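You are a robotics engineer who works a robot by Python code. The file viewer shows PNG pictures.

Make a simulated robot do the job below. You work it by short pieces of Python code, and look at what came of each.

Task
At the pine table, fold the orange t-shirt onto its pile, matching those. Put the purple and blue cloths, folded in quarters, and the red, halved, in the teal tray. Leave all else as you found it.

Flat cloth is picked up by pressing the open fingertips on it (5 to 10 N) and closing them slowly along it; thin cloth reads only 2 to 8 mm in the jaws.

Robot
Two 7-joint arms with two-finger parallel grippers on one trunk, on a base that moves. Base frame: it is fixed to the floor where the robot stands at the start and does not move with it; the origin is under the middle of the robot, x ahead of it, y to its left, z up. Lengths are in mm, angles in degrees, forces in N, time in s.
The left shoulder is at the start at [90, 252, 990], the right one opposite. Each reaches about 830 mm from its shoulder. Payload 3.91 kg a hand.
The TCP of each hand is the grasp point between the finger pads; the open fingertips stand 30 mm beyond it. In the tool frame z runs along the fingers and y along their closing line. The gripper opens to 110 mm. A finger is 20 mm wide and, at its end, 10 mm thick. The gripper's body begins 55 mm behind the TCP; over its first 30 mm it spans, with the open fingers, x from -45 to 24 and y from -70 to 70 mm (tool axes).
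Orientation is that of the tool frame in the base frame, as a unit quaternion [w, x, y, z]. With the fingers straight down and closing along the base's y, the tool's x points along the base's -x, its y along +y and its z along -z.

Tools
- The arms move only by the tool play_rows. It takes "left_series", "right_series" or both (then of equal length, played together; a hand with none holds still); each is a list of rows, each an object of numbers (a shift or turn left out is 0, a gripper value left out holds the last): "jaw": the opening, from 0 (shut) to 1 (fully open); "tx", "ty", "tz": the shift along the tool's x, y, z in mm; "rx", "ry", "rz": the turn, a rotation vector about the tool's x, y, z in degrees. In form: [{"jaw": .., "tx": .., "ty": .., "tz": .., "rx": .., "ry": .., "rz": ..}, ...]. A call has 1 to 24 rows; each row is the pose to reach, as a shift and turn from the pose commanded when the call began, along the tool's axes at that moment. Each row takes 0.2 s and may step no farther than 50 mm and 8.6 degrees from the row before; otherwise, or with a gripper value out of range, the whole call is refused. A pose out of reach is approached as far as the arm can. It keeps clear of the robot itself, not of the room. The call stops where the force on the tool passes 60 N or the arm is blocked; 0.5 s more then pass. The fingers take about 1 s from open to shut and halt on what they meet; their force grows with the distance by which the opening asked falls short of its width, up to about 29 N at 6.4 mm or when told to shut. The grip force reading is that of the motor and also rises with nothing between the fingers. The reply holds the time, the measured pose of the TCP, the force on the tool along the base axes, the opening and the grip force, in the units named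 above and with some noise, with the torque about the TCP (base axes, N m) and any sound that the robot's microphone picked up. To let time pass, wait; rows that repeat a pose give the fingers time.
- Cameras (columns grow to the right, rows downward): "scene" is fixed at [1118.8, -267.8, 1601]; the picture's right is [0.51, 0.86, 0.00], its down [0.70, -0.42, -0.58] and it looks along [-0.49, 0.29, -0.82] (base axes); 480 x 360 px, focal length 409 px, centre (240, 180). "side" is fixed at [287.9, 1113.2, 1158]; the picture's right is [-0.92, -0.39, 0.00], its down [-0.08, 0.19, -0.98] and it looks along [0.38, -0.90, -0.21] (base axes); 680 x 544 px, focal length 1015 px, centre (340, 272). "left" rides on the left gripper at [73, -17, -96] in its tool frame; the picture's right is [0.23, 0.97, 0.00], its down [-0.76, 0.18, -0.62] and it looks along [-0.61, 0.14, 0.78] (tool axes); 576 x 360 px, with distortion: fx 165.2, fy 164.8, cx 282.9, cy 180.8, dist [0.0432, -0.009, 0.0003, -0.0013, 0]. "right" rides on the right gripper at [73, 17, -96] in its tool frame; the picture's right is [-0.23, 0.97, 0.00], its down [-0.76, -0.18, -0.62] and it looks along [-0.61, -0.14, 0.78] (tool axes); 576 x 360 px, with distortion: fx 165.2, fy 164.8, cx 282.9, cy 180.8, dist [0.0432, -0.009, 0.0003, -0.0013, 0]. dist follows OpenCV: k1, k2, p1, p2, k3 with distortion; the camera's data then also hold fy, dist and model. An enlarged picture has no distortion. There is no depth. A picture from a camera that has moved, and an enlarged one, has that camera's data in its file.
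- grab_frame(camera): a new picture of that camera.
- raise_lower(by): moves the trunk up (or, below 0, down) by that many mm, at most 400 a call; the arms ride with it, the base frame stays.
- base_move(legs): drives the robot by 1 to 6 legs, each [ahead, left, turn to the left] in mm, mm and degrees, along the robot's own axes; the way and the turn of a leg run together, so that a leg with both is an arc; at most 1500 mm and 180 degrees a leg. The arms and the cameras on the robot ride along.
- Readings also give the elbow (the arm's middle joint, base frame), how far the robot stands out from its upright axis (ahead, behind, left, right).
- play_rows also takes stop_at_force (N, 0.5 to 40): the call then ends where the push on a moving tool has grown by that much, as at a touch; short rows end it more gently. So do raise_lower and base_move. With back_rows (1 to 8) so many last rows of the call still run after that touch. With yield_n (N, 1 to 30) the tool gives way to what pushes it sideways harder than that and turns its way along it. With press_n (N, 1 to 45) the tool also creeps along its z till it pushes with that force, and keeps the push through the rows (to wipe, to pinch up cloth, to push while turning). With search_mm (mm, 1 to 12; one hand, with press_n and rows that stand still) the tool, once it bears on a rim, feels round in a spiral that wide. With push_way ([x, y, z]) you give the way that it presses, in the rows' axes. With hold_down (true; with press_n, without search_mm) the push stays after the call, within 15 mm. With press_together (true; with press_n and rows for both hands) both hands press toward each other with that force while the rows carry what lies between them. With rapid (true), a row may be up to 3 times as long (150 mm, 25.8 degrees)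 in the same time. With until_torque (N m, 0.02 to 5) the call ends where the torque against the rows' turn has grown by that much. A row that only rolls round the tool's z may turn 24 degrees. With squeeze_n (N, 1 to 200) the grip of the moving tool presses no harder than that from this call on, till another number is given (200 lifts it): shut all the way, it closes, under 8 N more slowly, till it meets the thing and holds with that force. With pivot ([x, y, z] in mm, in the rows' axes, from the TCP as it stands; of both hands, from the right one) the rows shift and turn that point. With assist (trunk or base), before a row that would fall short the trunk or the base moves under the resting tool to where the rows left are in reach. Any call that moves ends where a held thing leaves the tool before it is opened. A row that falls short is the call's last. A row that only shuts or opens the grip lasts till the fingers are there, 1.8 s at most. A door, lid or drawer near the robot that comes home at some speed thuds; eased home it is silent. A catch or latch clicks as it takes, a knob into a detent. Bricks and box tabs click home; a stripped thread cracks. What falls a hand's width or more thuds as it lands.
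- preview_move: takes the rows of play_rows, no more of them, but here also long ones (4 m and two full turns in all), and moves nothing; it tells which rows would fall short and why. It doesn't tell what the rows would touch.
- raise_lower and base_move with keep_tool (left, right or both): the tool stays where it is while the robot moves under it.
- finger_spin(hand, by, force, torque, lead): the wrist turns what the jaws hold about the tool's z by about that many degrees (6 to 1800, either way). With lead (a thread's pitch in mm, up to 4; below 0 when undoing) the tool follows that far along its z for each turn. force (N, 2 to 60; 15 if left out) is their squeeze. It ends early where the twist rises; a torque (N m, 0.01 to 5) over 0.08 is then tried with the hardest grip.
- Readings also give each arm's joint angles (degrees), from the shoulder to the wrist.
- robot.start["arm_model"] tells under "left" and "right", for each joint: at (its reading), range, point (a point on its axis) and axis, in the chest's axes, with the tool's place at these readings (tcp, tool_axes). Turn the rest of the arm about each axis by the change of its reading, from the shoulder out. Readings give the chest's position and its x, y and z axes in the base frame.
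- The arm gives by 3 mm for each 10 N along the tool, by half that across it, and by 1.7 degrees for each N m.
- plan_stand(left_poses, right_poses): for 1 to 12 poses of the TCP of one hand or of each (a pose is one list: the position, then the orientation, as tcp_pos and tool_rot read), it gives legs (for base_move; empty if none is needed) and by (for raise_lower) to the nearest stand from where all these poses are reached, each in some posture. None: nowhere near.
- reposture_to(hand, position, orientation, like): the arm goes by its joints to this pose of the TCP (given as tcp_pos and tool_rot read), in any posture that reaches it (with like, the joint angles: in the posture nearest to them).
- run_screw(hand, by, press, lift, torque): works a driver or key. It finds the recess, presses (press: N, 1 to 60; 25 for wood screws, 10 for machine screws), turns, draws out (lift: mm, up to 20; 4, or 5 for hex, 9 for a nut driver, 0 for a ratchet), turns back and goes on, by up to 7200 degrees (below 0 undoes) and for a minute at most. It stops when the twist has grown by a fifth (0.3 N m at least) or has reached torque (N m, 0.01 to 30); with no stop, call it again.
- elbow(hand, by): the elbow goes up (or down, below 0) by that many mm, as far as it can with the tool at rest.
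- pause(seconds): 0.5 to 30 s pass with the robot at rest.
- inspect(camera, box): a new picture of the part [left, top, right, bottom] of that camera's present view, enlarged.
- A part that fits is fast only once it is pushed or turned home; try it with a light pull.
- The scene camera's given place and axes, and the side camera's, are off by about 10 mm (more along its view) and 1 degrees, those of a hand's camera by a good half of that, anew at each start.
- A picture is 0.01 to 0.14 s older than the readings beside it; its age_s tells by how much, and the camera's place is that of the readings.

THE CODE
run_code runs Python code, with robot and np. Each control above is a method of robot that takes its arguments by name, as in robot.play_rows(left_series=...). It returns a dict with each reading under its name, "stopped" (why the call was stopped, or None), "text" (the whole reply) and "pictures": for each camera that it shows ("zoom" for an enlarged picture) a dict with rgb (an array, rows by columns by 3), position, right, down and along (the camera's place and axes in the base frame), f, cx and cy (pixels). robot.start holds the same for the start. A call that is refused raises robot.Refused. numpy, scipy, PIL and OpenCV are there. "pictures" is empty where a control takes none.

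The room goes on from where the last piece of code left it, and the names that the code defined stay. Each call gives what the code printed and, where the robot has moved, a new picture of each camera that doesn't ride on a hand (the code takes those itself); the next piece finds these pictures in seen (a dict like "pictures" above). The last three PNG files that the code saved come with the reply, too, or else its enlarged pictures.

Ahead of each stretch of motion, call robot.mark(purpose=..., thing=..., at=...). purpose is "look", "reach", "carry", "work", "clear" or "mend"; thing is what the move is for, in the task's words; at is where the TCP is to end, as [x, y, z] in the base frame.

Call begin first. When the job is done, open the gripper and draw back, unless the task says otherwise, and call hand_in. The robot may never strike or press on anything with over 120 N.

Request:
begin()

```text
The code runs in /workdir/runs/start0.
time_s: 0.0
left_tcp_pos: [465.4, 223.3, 970.5]
left_tool_rot: [-0.002, 0.001, 1.0, -0.002]
left_ft_force: [0.0, 0.0, 0.0]
left_ft_torque: [0.0, 0.0, 0.0]
left_grip_width: 110.0
left_finger_force: 0.0
left_joint angles: [153.9, 48.4, -94.0, 110.6, -66.6, 99.0, -116.7]
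left_elbow: [307.0, 481.0, 1099.9]
right_tcp_pos: [340.6, -131.8, 1024.0]
right_tool_rot: [0.0, 0.003, 1.0, -0.001]
right_ft_force: [0.0, 0.0, 0.0]
right_ft_torque: [0.0, 0.0, 0.0]
right_grip_width: 110.0
right_finger_force: 0.1
right_joint angles: [155.3, 37.0, -75.8, 123.3, -52.4, 101.9, -86.3]
right_elbow: [334.0, -429.1, 1132.9]
trunk travel left (down, up): [-248.0, 266.0]
robot x, y, heading: [1.0, -0.3, -0.1]
stands out: [520.0, 320.0, 550.0, 500.0]
chest position: [73.9, -0.0, 1001.3]
chest axes: [[0.8059, 0.0, -0.592], [0.0, 1.0, 0.0], [0.592, 0.0, 0.8059]]
at 0 s; pictures: scene, side
```

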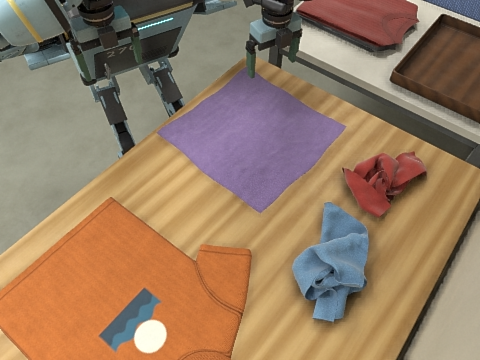

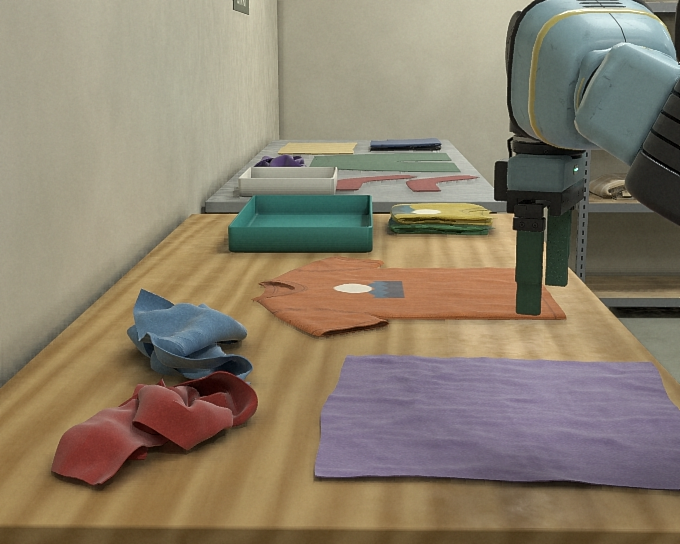

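```python
import numpy as np, cv2, json
from PIL import Image
print(robot.start.keys())
for k,v in robot.start.items():
    if k not in('pictures','text'): print(k, v)
for c,p in robot.start['pictures'].items():
    print(c,{k:v for k,v in p.items() if k!='rgb'})
L=robot.grab_frame(camera='left'); R=robot.grab_frame(camera='right')
for c,p in list(L['pictures'].items())+list(R['pictures'].items()):
    print(c,{k:v for k,v in p.items() if k!='rgb'})
    Image.fromarray(p['rgb']).resize((1152,720),Image.LANCZOS).save(c+'0.png')
print(L['text'])
```

```text
dict_keys(['stopped', 'text', 'time_s', 'left_tcp_pos', 'left_tool_rot', 'left_ft_force', 'left_ft_torque', 'left_grip_width', 'left_finger_force', 'left_joint angles', 'left_elbow', 'right_tcp_pos', 'right_tool_rot', 'right_ft_force', 'right_ft_torque', 'right_grip_width', 'right_finger_force', 'right_joint angles', 'right_elbow', 'trunk travel left (down, up)', 'robot x, y, heading', 'stands out', 'chest position', 'chest axes', 'pictures', 'arm_model'])
stopped None
time_s 0.0
left_tcp_pos [465.4, 223.3, 970.5]
left_tool_rot [-0.002, 0.001, 1.0, -0.002]
left_ft_force [0.0, 0.0, 0.0]
left_ft_torque [0.0, 0.0, 0.0]
left_grip_width 110.0
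left_finger_force 0.0
left_joint angles [153.9, 48.4, -94.0, 110.6, -66.6, 99.0, -116.7]
left_elbow [307.0, 481.0, 1099.9]
right_tcp_pos [340.6, -131.8, 1024.0]
right_tool_rot [0.0, 0.003, 1.0, -0.001]
right_ft_force [0.0, 0.0, 0.0]
right_ft_torque [0.0, 0.0, 0.0]
right_grip_width 110.0
right_finger_force 0.1
right_joint angles [155.3, 37.0, -75.8, 123.3, -52.4, 101.9, -86.3]
right_elbow [334.0, -429.1, 1132.9]
trunk travel left (down, up) [-248.0, 266.0]
robot x, y, heading [1.0, -0.3, -0.1]
stands out [520.0, 320.0, 550.0, 500.0]
chest position [73.9, -0.0, 1001.3]
chest axes [[0.8059, 0.0, -0.592], [0.0, 1.0, 0.0], [0.592, 0.0, 0.8059]]
arm_model {'left': {'at': [153.9, 48.39, -94.04, 110.57, -66.6, 99.0, -116.68], 'range': [[-66.0, 170.0], [-23.0, 147.0], [-147.0, 147.0], [2.0, 144.0], [-164.0, 164.0], [-115.0, 115.0], [-172.0, 172.0]], 'point': [[20.0, 182.0, 0.0], [20.0, 252.0, 0.0], [49.2, 326.7, 59.5], [128.9, 481.0, 217.6], [167.2, 408.2, 279.3], [222.3, 223.8, 360.5], [254.7, 223.6, 316.0]], 'axis': [[0.0, -1.0, 0.0], [-0.8981, 0.0, 0.4399], [-0.2921, -0.7477, -0.5963], [0.8726, 0.0468, -0.4861], [-0.2638, 0.8829, -0.3886], [0.7237, 0.4475, 0.5253], [-0.5886, 0.0028, 0.8085]], 'slides': [False, False, False, False, False, False, False], 'tcp': [334.1, 223.3, 206.9], 'tool_axes': [[-0.8085, 0.0016, -0.5886], [0.003, 1.0, -0.0013], [0.5886, -0.0028, -0.8085]]}, 'right': {'at': [155.32, 37.01, -75.75, 123.27, -52.37, 101.89, -86.3], 'range': [[-66.0, 170.0], [-23.0, 147.0], [-147.0, 147.0], [2.0, 144.0], [-164.0, 164.0], [-115.0, 115.0], [-172.0, 172.0]], 'point': [[20.0, -182.0, 0.0], [20.0, -252.0, 0.0], [53.3, -312.1, 72.4], [131.6, -429.1, 260.5], [123.9, -335.4, 302.0], [89.2, -131.3, 329.4], [121.7, -131.4, 285.0]], 'axis': [[0.0, -1.0, 0.0], [0.9087, 0.0, -0.4175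], [0.3334, -0.602, 0.7255], [-0.9426, -0.1965, 0.27], [-0.1662, 0.9773, 0.1312], [-0.8049, -0.0576, -0.5906], [0.5917, -0.002, -0.8062]], 'slides': [False, False, False, False, False, False, False], 'tcp': [201.6, -131.7, 176.2], 'tool_axes': [[-0.8062, 0.0069, -0.5916], [0.0068, 1.0, 0.0024], [0.5917, -0.002, -0.8062]]}}
scene {'position': array([1118.8, -267.8, 1601. ]), 'right': array([0.5105, 0.8599, 0.    ]), 'down': array([ 0.7034, -0.4176, -0.5753]), 'along': array([-0.4947,  0.2937, -0.818 ]), 'f': 408.6, 'cx': 240.0, 'cy': 180.0, 'age_s': 0.022}
right {'position': array([ 268.2, -114.7, 1120.2]), 'right': array([ 0.233 ,  0.9725, -0.0018]), 'down': array([ 0.7605, -0.1811,  0.6236]), 'along': array([ 0.6062, -0.1467, -0.7817]), 'f': 165.2, 'cx': 282.9, 'cy': 180.8, 'fy': 164.8, 'dist': array([ 0.0432, -0.009 ,  0.0003, -0.0013,  0.    ]), 'model': 'radial', 'age_s': 0.035}
left {'position': array([ 393.3,  207.3, 1065.9]), 'right': array([-0.2263,  0.974 , -0.0015]), 'down': array([0.7642, 0.1786, 0.6198]), 'along': array([ 0.6041,  0.1391, -0.7847]), 'f': 165.2, 'cx': 282.9, 'cy': 180.8, 'fy': 164.8, 'dist': array([ 0.0432, -0.009 ,  0.0003, -0.0013,  0.    ]), 'model': 'radial', 'age_s': 0.025}
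side {'position': array([ 287.9, 1113.2, 1158. ]), 'right': array([-0.922 , -0.3872,  0.    ]), 'down': array([-0.0813,  0.1935, -0.9777]), 'along': array([ 0.3786, -0.9015, -0.2099]), 'f': 1015.1, 'cx': 340.0, 'cy': 272.0, 'age_s': 0.039}
left {'position': array([ 393.3,  207.3, 1065.9]), 'right': array([-0.2263,  0.974 , -0.0015]), 'down': array([0.7642, 0.1786, 0.6198]), 'along': array([ 0.6041,  0.1391, -0.7847]), 'f': 165.2, 'cx': 282.9, 'cy': 180.8, 'fy': 164.8, 'dist': array([ 0.0432, -0.009 ,  0.0003, -0.0013,  0.    ]), 'model': 'radial', 'age_s': 0.025}
right {'position': array([ 268.2, -114.7, 1120.2]), 'right': array([ 0.233 ,  0.9725, -0.0018]), 'down': array([ 0.7605, -0.1811,  0.6236]), 'along': array([ 0.6062, -0.1467, -0.7817]), 'f': 165.2, 'cx': 282.9, 'cy': 180.8, 'fy': 164.8, 'dist': array([ 0.0432, -0.009 ,  0.0003, -0.0013,  0.    ]), 'model': 'radial', 'age_s': 0.035}
taken
at 0 s; pictures: left0.png, right0.png
```

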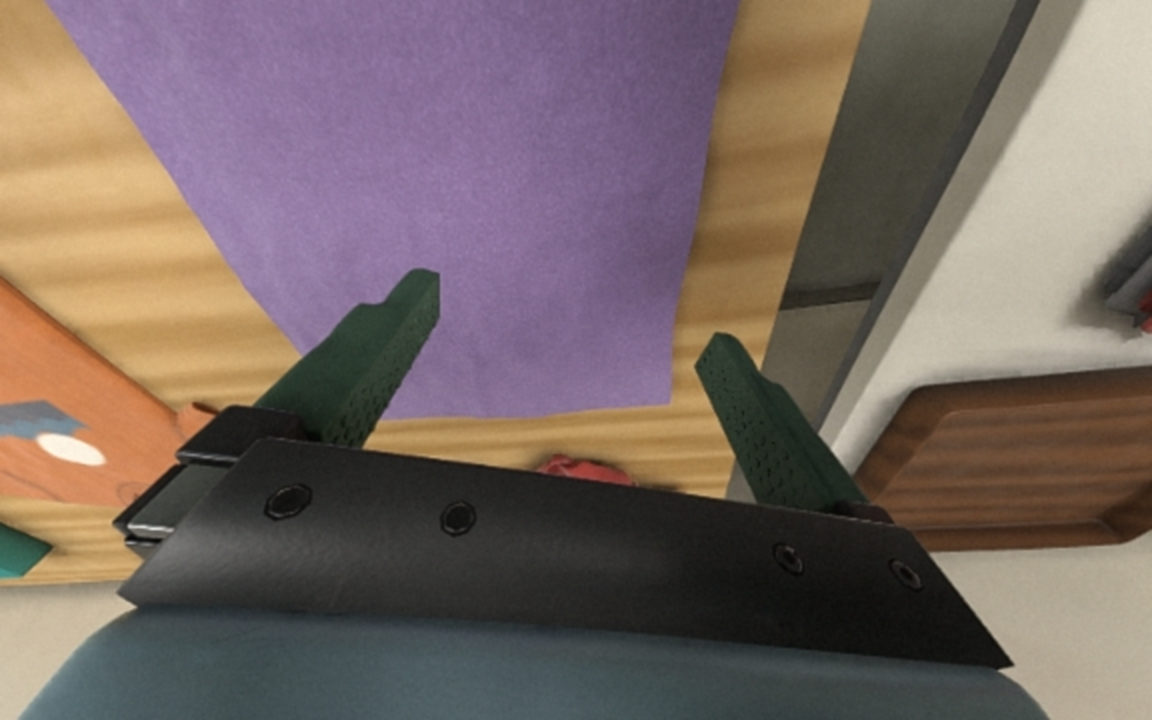

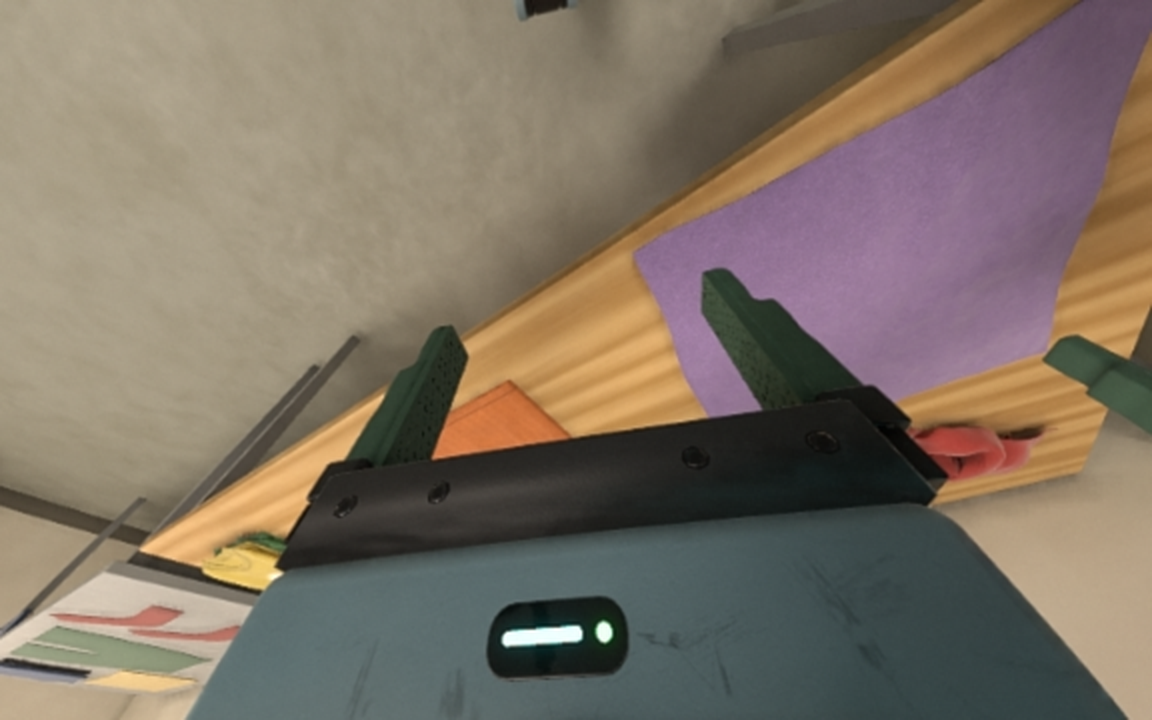

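```python
def zoom(cam,box,name=None):
    r=robot.inspect(camera=cam,box=box); p=r['pictures']['zoom']
    if name: Image.fromarray(p['rgb']).save(name)
    return p
z1=zoom('side',[370,180,510,260],'z1.png')
z2=zoom('side',[210,170,600,350],'z2.png')
z3=zoom('scene',[0,0,480,360],'z3.png')
for z in (z1,z2,z3): print(z['rgb'].shape,{k:v for k,v in z.items() if k!='rgb'})
```

```text
(544, 680, 3) {'position': array([ 287.9, 1113.2, 1158. ]), 'right': array([-0.922 , -0.3872,  0.    ]), 'down': array([-0.0813,  0.1935, -0.9777]), 'along': array([ 0.3786, -0.9015, -0.2099]), 'f': 4930.6, 'cx': -145.7, 'cy': 524.6, 'age_s': 0.039}
(544, 680, 3) {'position': array([ 287.9, 1113.2, 1158. ]), 'right': array([-0.922 , -0.3872,  0.    ]), 'down': array([-0.0813,  0.1935, -0.9777]), 'along': array([ 0.3786, -0.9015, -0.2099]), 'f': 1769.9, 'cx': 226.7, 'cy': 292.9, 'age_s': 0.039}
(360, 480, 3) {'position': array([1118.8, -267.8, 1601. ]), 'right': array([0.5105, 0.8599, 0.    ]), 'down': array([ 0.7034, -0.4176, -0.5753]), 'along': array([-0.4947,  0.2937, -0.818 ]), 'f': 408.6, 'cx': 240.0, 'cy': 180.0, 'age_s': 0.022}
at 0 s; pictures: z1.png, z2.png, z3.png
```

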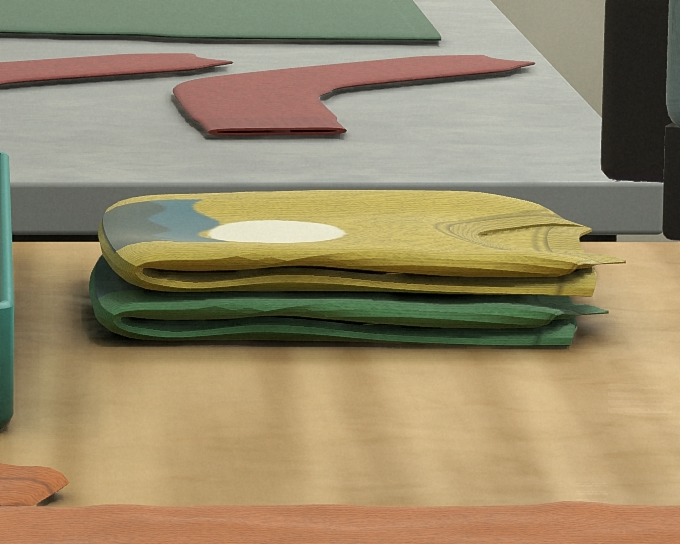

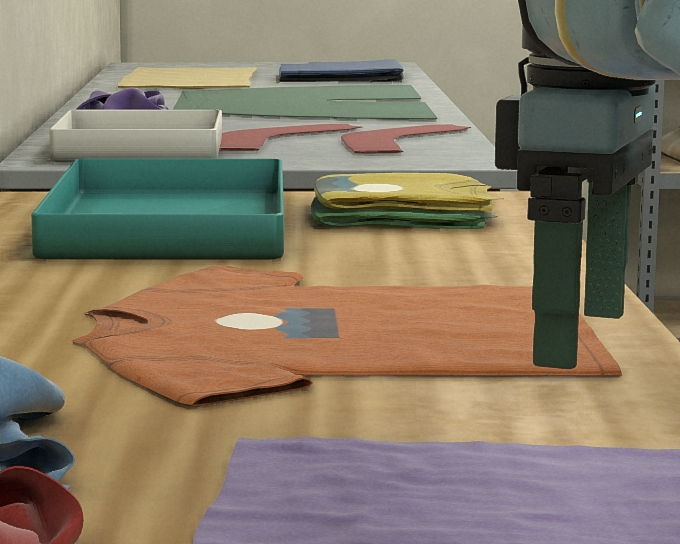

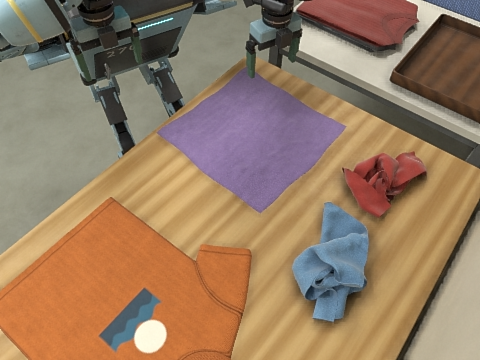

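```python
def ray(p,u,v):
    if 'dist' in p and p.get('dist') is not None and np.any(p['dist']):
        K=np.array([[p['f'],0,p['cx']],[0,p.get('fy',p['f']),p['cy']],[0,0,1]])
        xy=cv2.undistortPointsIter(np.array([[[u,v]]],float),K,np.array(p['dist']),None,None,(3,100,1e-9))[0,0]
    else: xy=((u-p['cx'])/p['f'],(v-p['cy'])/p['f'])
    d=np.array(p['along'])+xy[0]*np.array(p['right'])+xy[1]*np.array(p['down'])
    return np.array(p['position'],float),d/np.linalg.norm(d)
def hit(p,u,v,z):
    o,d=ray(p,u,v); return o+d*(z-o[2])/d[2]
def tri(*obs):
    A=np.zeros((3,3));b=np.zeros(3);rs=[]
    for p,u,v in obs:
        o,d=ray(p,u,v);M=np.eye(3)-np.outer(d,d);A+=M;b+=M@o;rs.append((o,M))
    x=np.linalg.solve(A,b)
    return x.round(1),[round(float(np.linalg.norm(M@(x-o))),1) for o,M in rs]
def proj(p,P):
    P=np.asarray(P,float);d=P-np.array(p['position'])
    Z=d@np.array(p['along']);x=d@np.array(p['right'])/Z;y=d@np.array(p['down'])/Z
    bad=Z<=1
    if 'dist' in p and p.get('dist') is not None and np.any(p['dist']):
        k1,k2,p1,p2,k3=p['dist'];r2=x*x+y*y
        bad=bad|(r2>5.5)
        s=1+k1*r2+k2*r2*r2+k3*r2**3
        x,y=x*s+2*p1*x*y+p2*(r2+2*x*x),y*s+p1*(r2+2*y*y)+2*p2*x*y
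    u=p['f']*x+p['cx'];v=p.get('fy',p['f'])*y+p['cy']
    return np.where(bad,-1e4,u),np.where(bad,-1e4,v)
S0=robot.start['pictures']['scene'];D0=robot.start['pictures']['side'];L0=L['pictures']['left'];R0=R['pictures']['right']
print('purple far-left',tri((S0,346,126),(D0,314,477),(L0,335,201.5),(R0,523,175)))
print('purple far-right',tri((S0,260,212),(D0,346,356)))
print('purple near-right',tri((S0,158,132),(D0,658,363),(R0,317.5,126)))
print('shirt hem left',tri((S0,111,197),(D0,567,319),(R0,255,190)))
print('shirt sleeve',tri((S0,251,250),(D0,318,336)),tri((S0,201,245),(D0,389,322)))
print('sun',tri((S0,150,336),(D0,353,288.5),(L0,35,224.5)))
```

```text
purple far-left (array([624.5, 366.3, 800.7]), [13.7, 1.4, 13.6, 2.1])
purple far-right (array([737.4,  14.9, 799.7]), [3.6, 3.6])
purple near-right (array([392.2, -82.4, 803.6]), [5.1, 6.2, 6.6])
shirt hem left (array([ 525.6, -257.5,  801.5]), [5.9, 1.8, 6.5])
shirt sleeve (array([805.9, -52.4, 799.6]), [2.4, 2.4]) (array([ 741.3, -140.1,  803.3]), [0.9, 0.9])
sun (array([ 862.4, -305.6,  802.5]), [6.1, 0.9, 6.7])
at 0 s; pictures: none, as the robot has not moved
```

```python
def ortho(p,xr,yr,z=800,s=1.0,T=None,grid=100):
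    # picture: up=+x, left=+y  (T: 2D table frame -> base)
    xs=np.arange(xr[1],xr[0],-1/s);ys=np.arange(yr[1],yr[0],-1/s)
    X,Y=np.meshgrid(xs,ys,indexing='ij')
    if T is not None:
        X,Y=T(X,Y)
    P=np.stack([X,Y,np.full_like(X,z)],-1)
    u,v=proj(p,P)
    im=cv2.remap(np.ascontiguousarray(p['rgb']),u.astype(np.float32),v.astype(np.float32),cv2.INTER_CUBIC)
    if grid:
        ov=im.copy()
        for x in range(int(np.ceil(xr[0]/grid)*grid),int(xr[1])+1,grid):
            r=int(round((xr[1]-x)*s));cv2.line(ov,(0,r),(im.shape[1],r),(255,255,255),1)
        for y in range(int(np.ceil(yr[0]/grid)*grid),int(yr[1])+1,grid):
            c=int(round((yr[1]-y)*s));cv2.line(ov,(c,0),(c,im.shape[0]),(255,255,255),1)
        im=cv2.addWeighted(ov,0.3,im,0.7,0)
        for x in range(int(np.ceil(xr[0]/grid)*grid),int(xr[1])+1,grid):
            r=int(round((xr[1]-x)*s));cv2.putText(im,str(x),(2,r-2),0,0.4,(255,255,0),1,cv2.LINE_AA)
        for y in range(int(np.ceil(yr[0]/grid)*grid),int(yr[1])+1,grid):
            c=int(round((yr[1]-y)*s));cv2.putText(im,str(y),(c+2,12),0,0.4,(0,255,255),1,cv2.LINE_AA)
    return im
def sv(im,n): Image.fromarray(im).save(n)
sv(ortho(S0,(0,1700),(-1400,800),s=0.6),'o1.png')
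sv(ortho(D0,(0,1700),(-1400,800),s=0.6),'o2.png')
for nm,p,pts in [('S front',S0,[(0,256),(157,131),(247,56)]),('S left',S0,[(256,56),(478,168)]),('S back',S0,[(479,205),(400,358)]),('D front',D0,[(520,218),(680,375)]),('D back',D0,[(192,214),(0,388)]),('D left',D0,[(0,529),(679,531)]),('D right',D0,[(192,214),(515,213)])]:
    print(nm,[hit(p,u,v,800).round() for u,v in pts])
```

```text
S front [array([ 544., -518.,  800.]), array([389., -87., 800.]), array([248., 274., 800.])]
S left [array([262., 298., 800.]), array([901., 539., 800.])]
S back [array([975., 456., 800.]), array([1128.,   68.,  800.])]
D front [array([  785., -1110.,   800.]), array([359., -58., 800.])]
D back [array([1491., -876.,  800.]), array([1043.,  279.,  800.])]
D left [array([810., 547., 800.]), array([327., 348., 800.])]
D right [array([1491., -876.,  800.]), array([  813., -1178.,   800.])]
at 0 s; pictures: o1.png, o2.png
```

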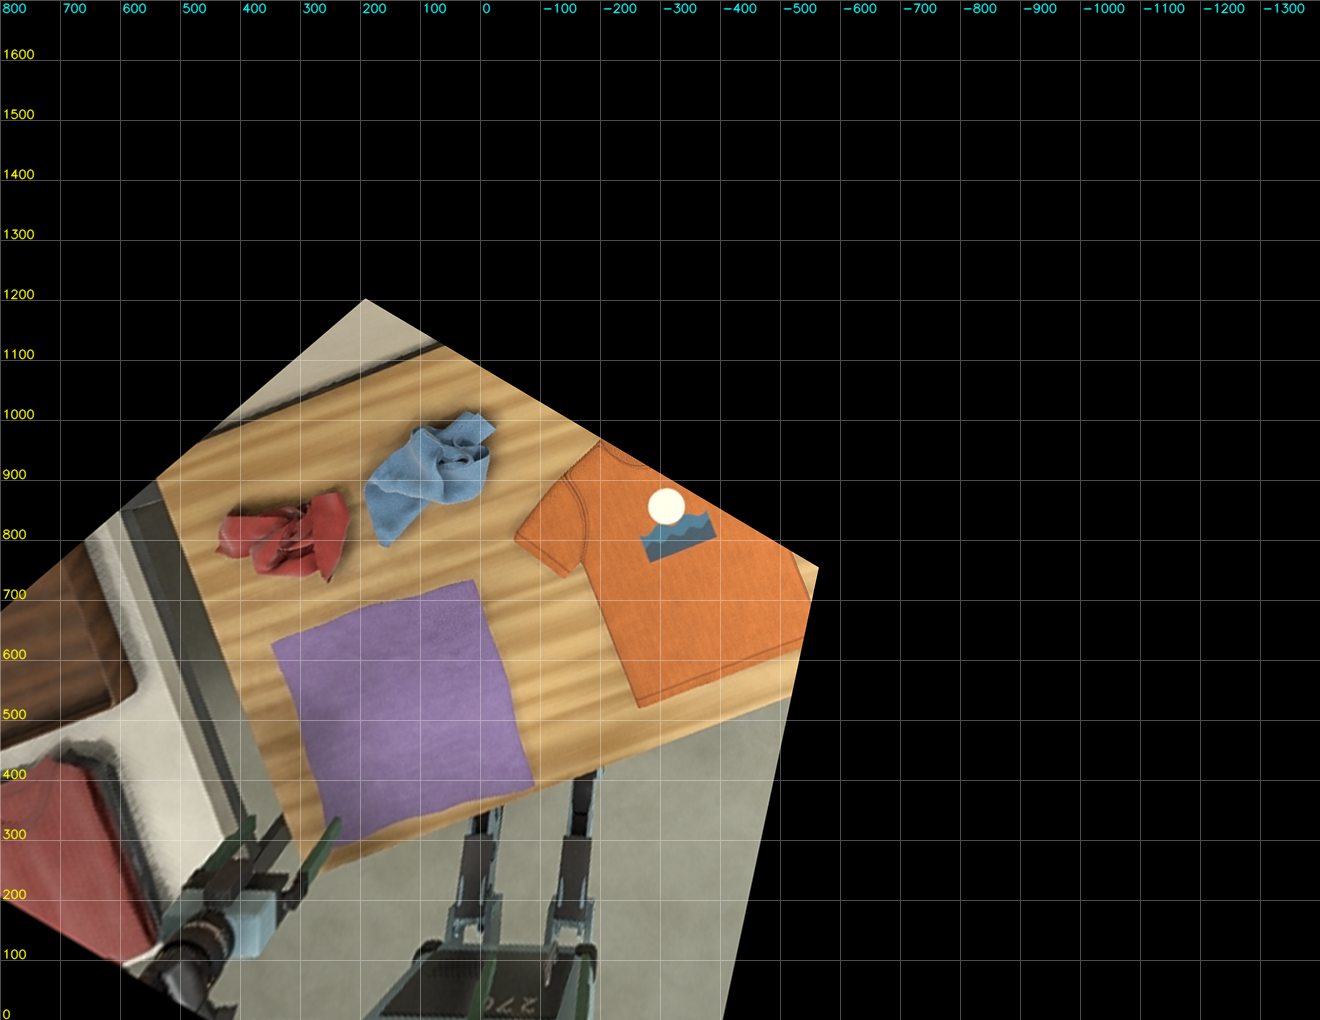

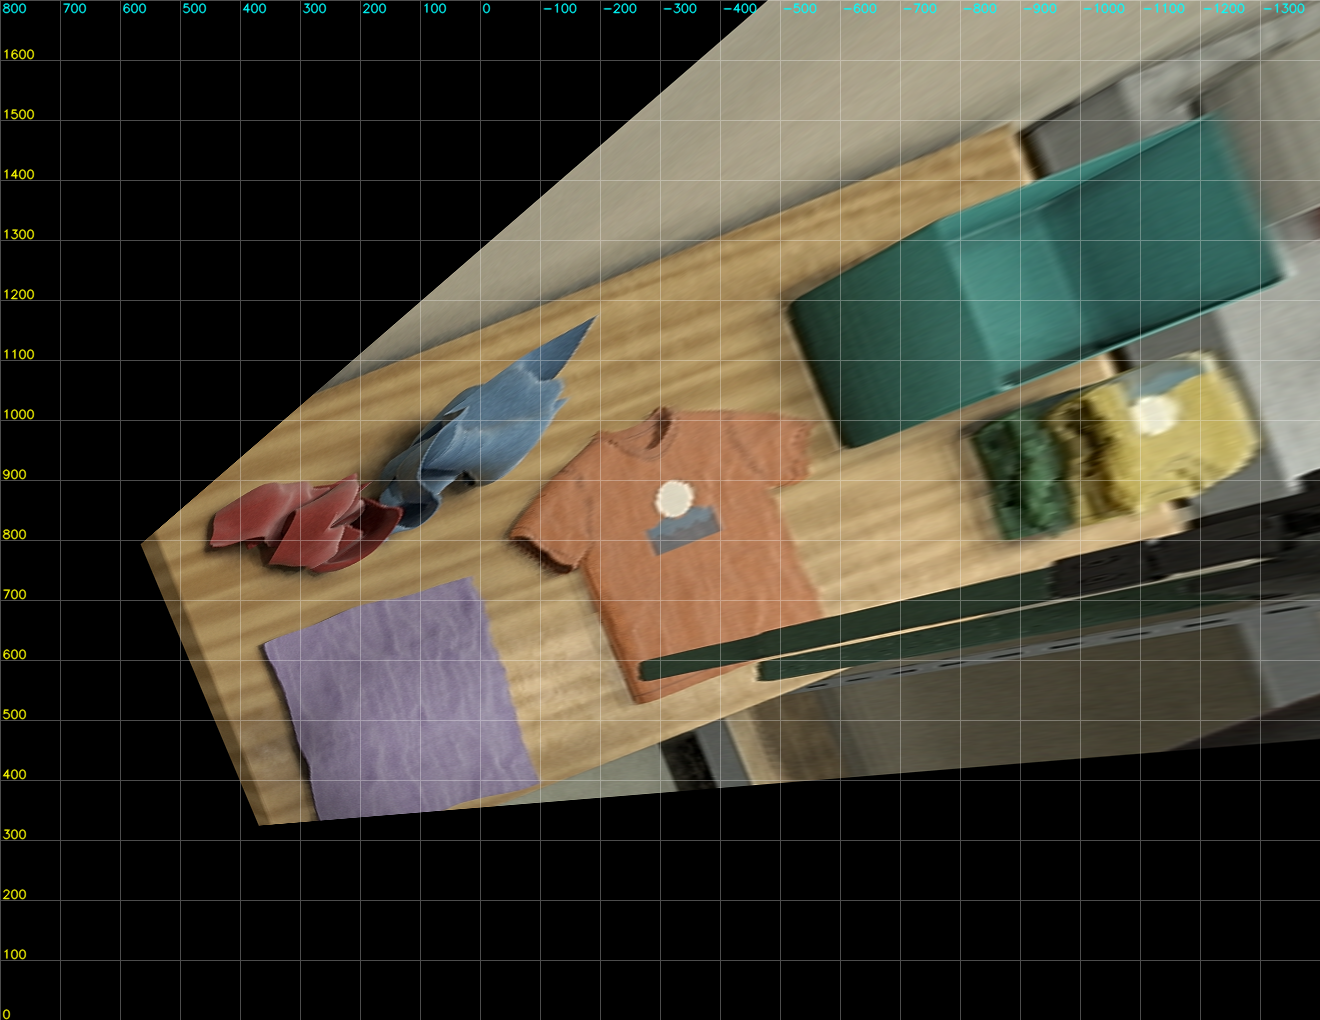

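```python
TH=np.radians(20.7);cU=np.array([np.cos(TH),np.sin(TH),0]);cV=np.array([-np.sin(TH),np.cos(TH),0]);cZ=np.array([0,0,1.])
RT=np.stack([cU,cV,cZ],1)
def B(p): return RT@np.asarray(p,float)
def Tt(p): return RT.T@np.asarray(p,float)
TT=lambda U,V:(U*cU[0]+V*cV[0],U*cU[1]+V*cV[1])
def hT(p,u,v,z=802): return Tt(hit(p,u,v,z)).round(0)
a=ortho(S0,(250,1150),(-1400,300),z=802,s=0.8,T=TT);b=ortho(D0,(250,1150),(-1400,300),z=802,s=0.8,T=TT)
sv(np.vstack([a,b]),'o1.png')
z=zoom('scene',[0,0,240,180]);sv(cv2.resize(z['rgb'],None,fx=2,fy=2,interpolation=cv2.INTER_CUBIC),'z1.png')
z=zoom('side',[382,185,498,250]);sv(cv2.resize(z['rgb'],None,fx=2,fy=2,interpolation=cv2.INTER_CUBIC),'z2.png');zp=z
```

```text
at 0 s; pictures: o1.png, z1.png, z2.png
```

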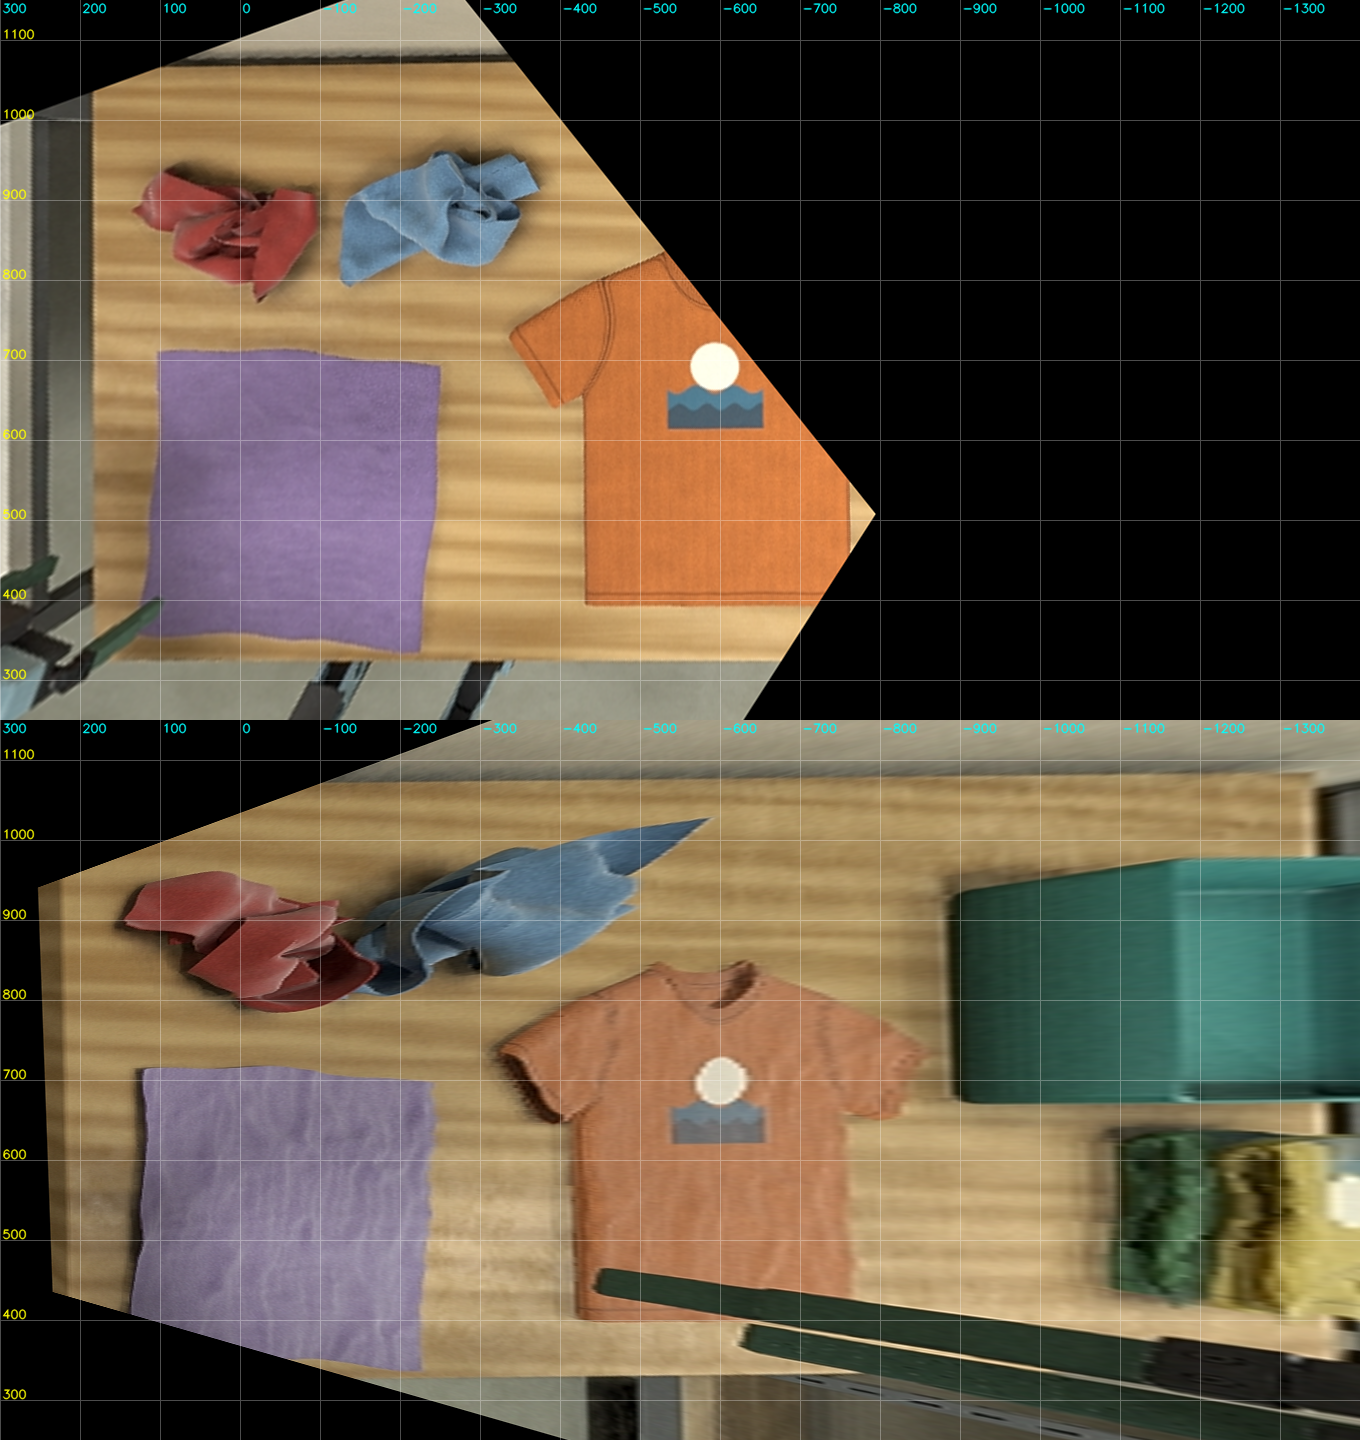

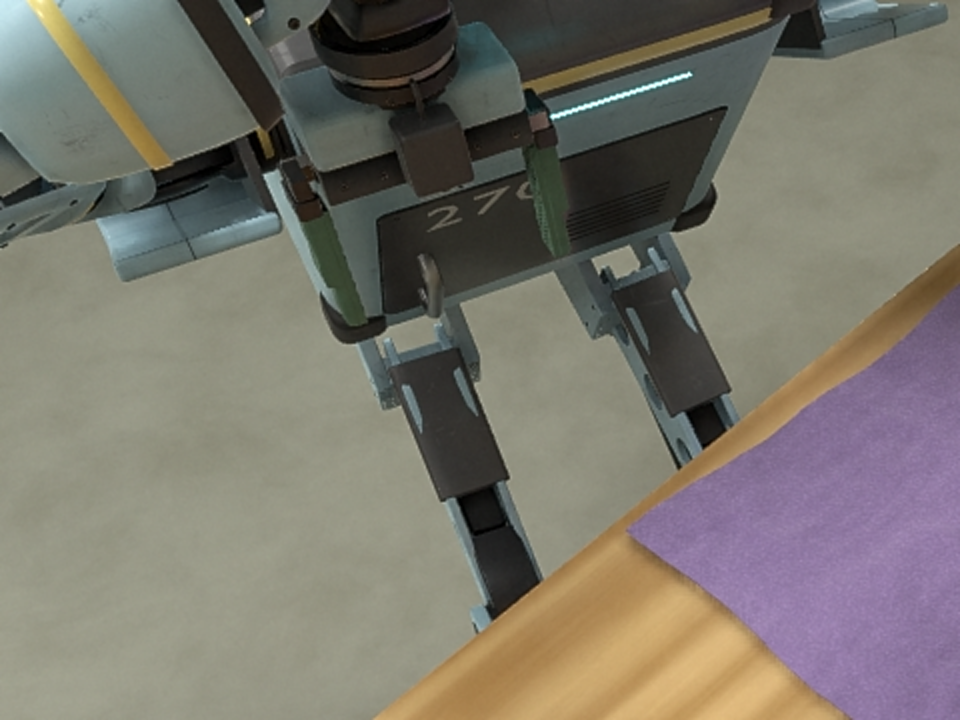

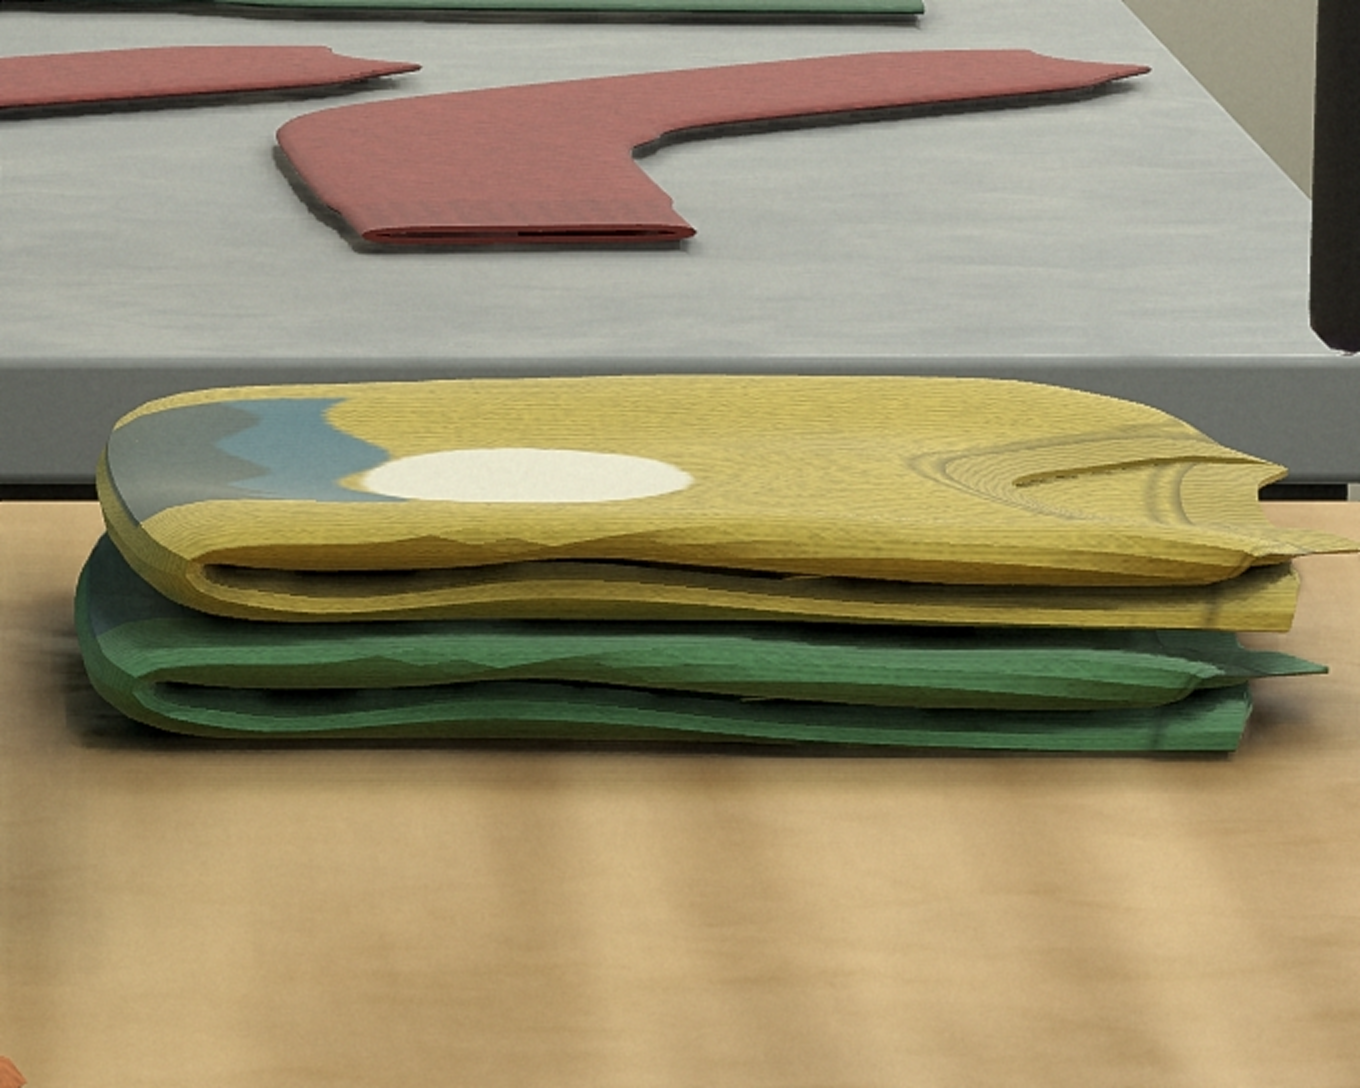

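```python
from scipy.spatial.transform import Rotation as Rot, Slerp
def q2R(q): return Rot.from_quat([q[1],q[2],q[3],q[0]]).as_matrix()
def R2q(R): q=Rot.from_matrix(R).as_quat(); return [float(q[3]),float(q[0]),float(q[1]),float(q[2])]
RD=np.diag([-1.,1,-1])
def ori(yaw=0,lean=(0,0)):
    # table frame; yaw 0: closing along v, camera on the robot's side; lean=(a,b): fingers point toward +u by a, +v by b (deg, rotation vector)
    Rl=Rot.from_rotvec(np.radians([lean[1],-lean[0],0])).as_matrix()
    return Rl@Rot.from_euler('z',yaw,degrees=True).as_matrix()@RD
def pose7(p,R): return [float(x) for x in B(p)]+R2q(RT@R)
print([hit(S0,u,v,z).round() for z in (0,60,150) for u,v in[(86,85),(176,55),(120,158),(182,108)]])
for u in (600,700,800,900,1000,1050):
    try:
        r=robot.plan_stand(left_poses=[pose7((u,-450,830),ori())],right_poses=[pose7((u,-750,830),ori())])
        print(u,r['text'])
    except Exception as e: print(u,e)
print(r.keys())
```

```text
[array([-872., -112.,    0.]), array([-851.,  447.,    0.]), array([-270., -138.,   -0.]), array([-425.,  280.,    0.]), array([-797., -118.,   60.]), array([-777.,  421.,   60.]), array([-218., -143.,   60.]), array([-367.,  260.,   60.]), array([-685., -126.,  150.]), array([-666.,  380.,  150.]), array([-139., -150.,  150.]), array([-281.,  229.,  150.])]
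600 legs: [[225.0, -225.0, 0.0]]
by: 0.0
700 legs: [[300.0, -300.0, 0.0], [0.0, 0.0, 15.0]]
by: 0.0
800 legs: [[375.0, -375.0, 0.0], [0.0, 0.0, 15.0]]
by: 0.0
900 legs: [[525.0, -450.0, 0.0], [0.0, 0.0, 15.0]]
by: 200.0
1000 legs: None
by: None
1050 legs: None
by: None
dict_keys(['stopped', 'text', 'legs', 'by', 'pictures'])
at 0 s; pictures: scene, side
```

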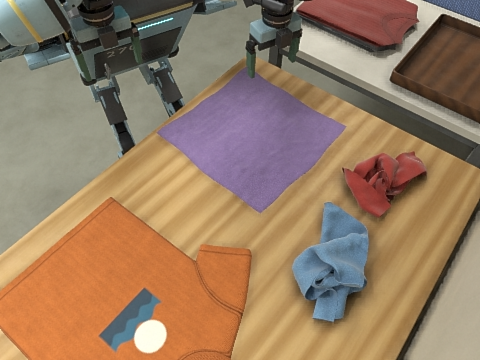

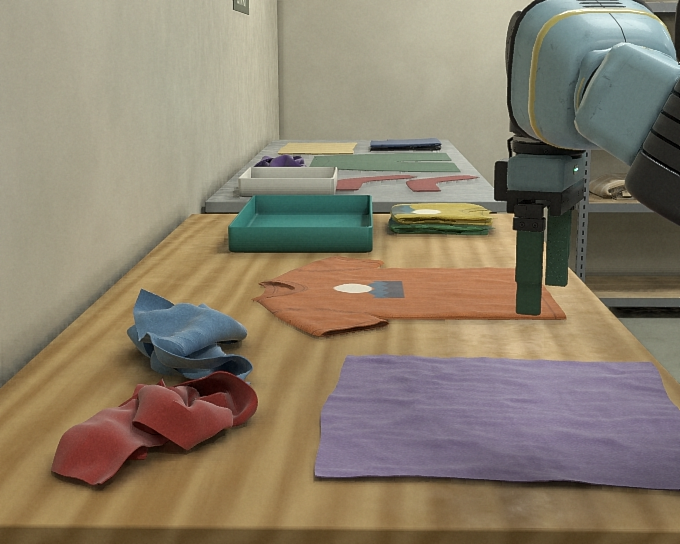

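```python
import time
AM=robot.start['arm_model']
from scipy.optimize import least_squares
def rodr(a,t):
    a=np.asarray(a,float);a=a/np.linalg.norm(a);K=np.array([[0,-a[2],a[1]],[a[2],0,-a[0]],[-a[1],a[0],0]])
    return np.eye(3)+np.sin(t)*K+(1-np.cos(t))*K@K
def fk(h,q):
    m=AM[h];R=np.eye(3);t=np.zeros(3);pts=[]
    for i in range(7):
        p=np.array(m['point'][i]);pts.append(R@p+t)
        Ri=rodr(m['axis'][i],np.radians(q[i]-m['at'][i]))
        t=R@(p-Ri@p)+t;R=R@Ri
    return R@np.array(m['tcp'])+t,R@np.array(m['tool_axes']).T,pts
st=robot.start
Cp=np.array(st['chest position']);CR=np.array(st['chest axes']).T
for h in('left','right'):
    p,R,pts=fk(h,AM[h]['at']);print(Cp+CR@p,(CR@R).round(2),[(Cp+CR@x).round() for x in pts])
# how near may the base stand: probe with single far poses
for u in (780,820,860,900,940,980):
    t0=time.time()
    r=robot.plan_stand(left_poses=[pose7((u,-350,830),ori())],right_poses=[pose7((u,-850,830),ori())])
    lg=r['legs']
    print(u,lg,r['by'],None if not lg else Tt([lg[0][0],lg[0][1],0]).round(),round(time.time()-t0,1))
```

```text
[465.63599 223.3     970.25351] [[-1.  0. -0.]
 [ 0.  1. -0.]
 [ 0. -0. -1.]] [array([ 90., 182., 989.]), array([ 90., 252., 989.]), array([ 149.,  327., 1020.]), array([ 307.,  481., 1100.]), array([ 374.,  408., 1127.]), array([ 466.,  224., 1160.]), array([ 466.,  224., 1105.])]
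[ 340.67984 -131.7     1023.95238] [[-1.    0.01 -0.  ]
 [ 0.01  1.   -0.  ]
 [ 0.   -0.   -1.  ]] [array([  90., -182.,  989.]), array([  90., -252.,  989.]), array([ 160., -312., 1028.]), array([ 334., -429., 1133.]), array([ 353., -335., 1171.]), array([ 341., -131., 1214.]), array([ 341., -131., 1159.])]
780 [[375.0, -375.0, 0.0], [0.0, 0.0, 15.0]] 0.0 [ 218. -483.    0.] 0.2
820 [[450.0, -450.0, 0.0], [0.0, 0.0, 15.0]] 100.0 [ 262. -580.    0.] 0.2
860 [[525.0, -450.0, 0.0], [0.0, 0.0, 15.0]] 200.0 [ 332. -607.    0.] 0.2
900 [[525.0, -450.0, 0.0], [0.0, 0.0, 15.0]] 200.0 [ 332. -607.    0.] 0.2
940 [[525.0, -450.0, 0.0], [0.0, 0.0, 15.0]] 200.0 [ 332. -607.    0.] 0.2
980 None None None 0.1
at 0 s; pictures: scene, side
```

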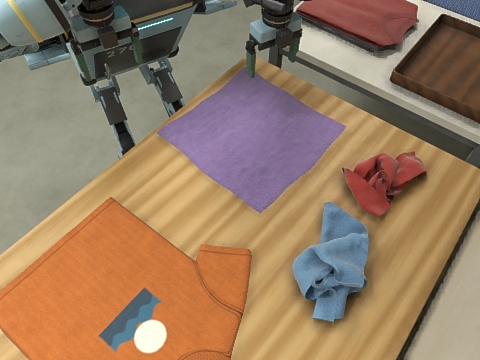

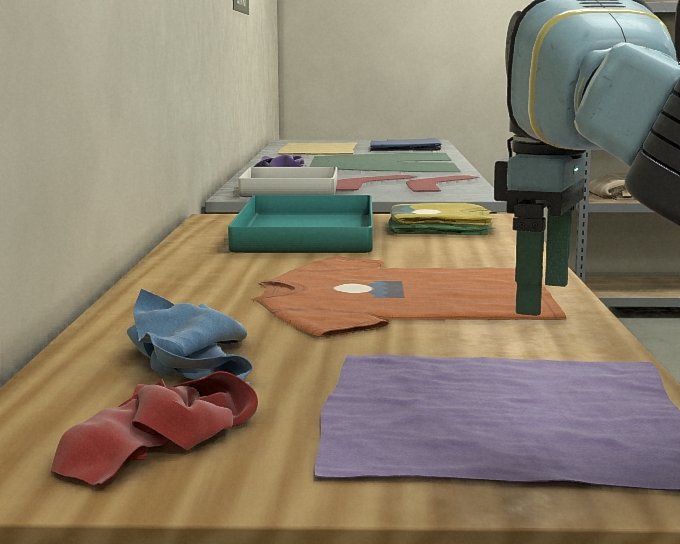

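```python
ST=dict(robot.start)
def upd(r):
    for k,v in r.items():
        if k not in('pictures','text'): ST[k]=v
    return r
def cur(h): return Tt(ST[h+'_tcp_pos']),RT.T@q2R(ST[h+'_tool_rot'])
def show(r=None):
    if r is not None and r.get('stopped'): print('STOPPED:',r['stopped'])
    for h in('left','right'):
        p,R=cur(h);print(h,'tcp',p.round(1),'tip',(p+30*R[:,2]).round(1),'z',R[:,2].round(2),'y',R[:,1].round(2),'F',Tt(ST[h+'_ft_force']).round(1),'w',ST[h+'_grip_width'],'g',ST[h+'_finger_force'],'q',ST[h+'_joint angles'])
    x,y,hd=ST['robot x, y, heading'];print('base',Tt([x,y,0]).round(0)[:2],'hd',round(hd-20.7,1),'t',ST['time_s'],'chest',Tt(ST['chest position']).round())
robot.mark(purpose='reach',thing='orange t-shirt',at=[465,223,1170])
t0=time.time();r=upd(robot.raise_lower(by=200));print(r['text'],time.time()-t0);show(r)
```

```text
time_s: 3.0
left_tcp_pos: [466.3, 223.7, 1168.8]
left_tool_rot: [-0.003, 0.0, 1.0, -0.002]
left_ft_force: [0.2, 0.4, 0.4]
left_ft_torque: [-0.06, 0.01, 0.0]
left_grip_width: 110.0
left_finger_force: 0.0
left_joint angles: [115.1, 42.0, -66.7, 101.3, -80.5, 115.0, -117.8]
left_elbow: [311.0, 454.1, 1224.8]
right_tcp_pos: [341.3, -131.3, 1223.1]
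right_tool_rot: [-0.003, 0.003, 1.0, -0.003]
right_ft_force: [0.2, 0.0, 0.3]
right_ft_torque: [0.0, 0.02, 0.01]
right_grip_width: 110.0
right_finger_force: 0.0
right_joint angles: [123.1, 31.6, -61.5, 116.6, -62.1, 115.3, -85.6]
right_elbow: [334.0, -404.0, 1271.1]
trunk travel left (down, up): [-448.0, 66.0]
robot x, y, heading: [1.0, -0.3, -0.1]
stands out: [520.0, 280.0, 530.0, 480.0]
chest position: [28.9, 0.1, 1199.2]
chest axes: [[0.9358, 0.0, -0.3526], [0.0, 1.0, -0.0001], [0.3526, 0.0001, 0.9358]] 1.8292522430419922
left tcp [ 515.3   44.4 1168.8] tip [ 515.1   44.4 1138.8] z [-0.01 -0.   -1.  ] y [ 0.35  0.94 -0.  ] F [0.3 0.3 0.4] w 110.0 g 0.0 q [115.1, 42.0, -66.7, 101.3, -80.5, 115.0, -117.8]
right tcp [ 272.9 -243.5 1223.1] tip [ 272.6 -243.6 1193.1] z [-0.01 -0.   -1.  ] y [ 0.36  0.93 -0.01] F [ 0.2 -0.1  0.3] w 110.0 g 0.0 q [123.1, 31.6, -61.5, 116.6, -62.1, 115.3, -85.6]
base [ 1. -1.] hd -20.8 t 3.0 chest [  27.  -10. 1199.]
at 3 s; pictures: scene, side
```

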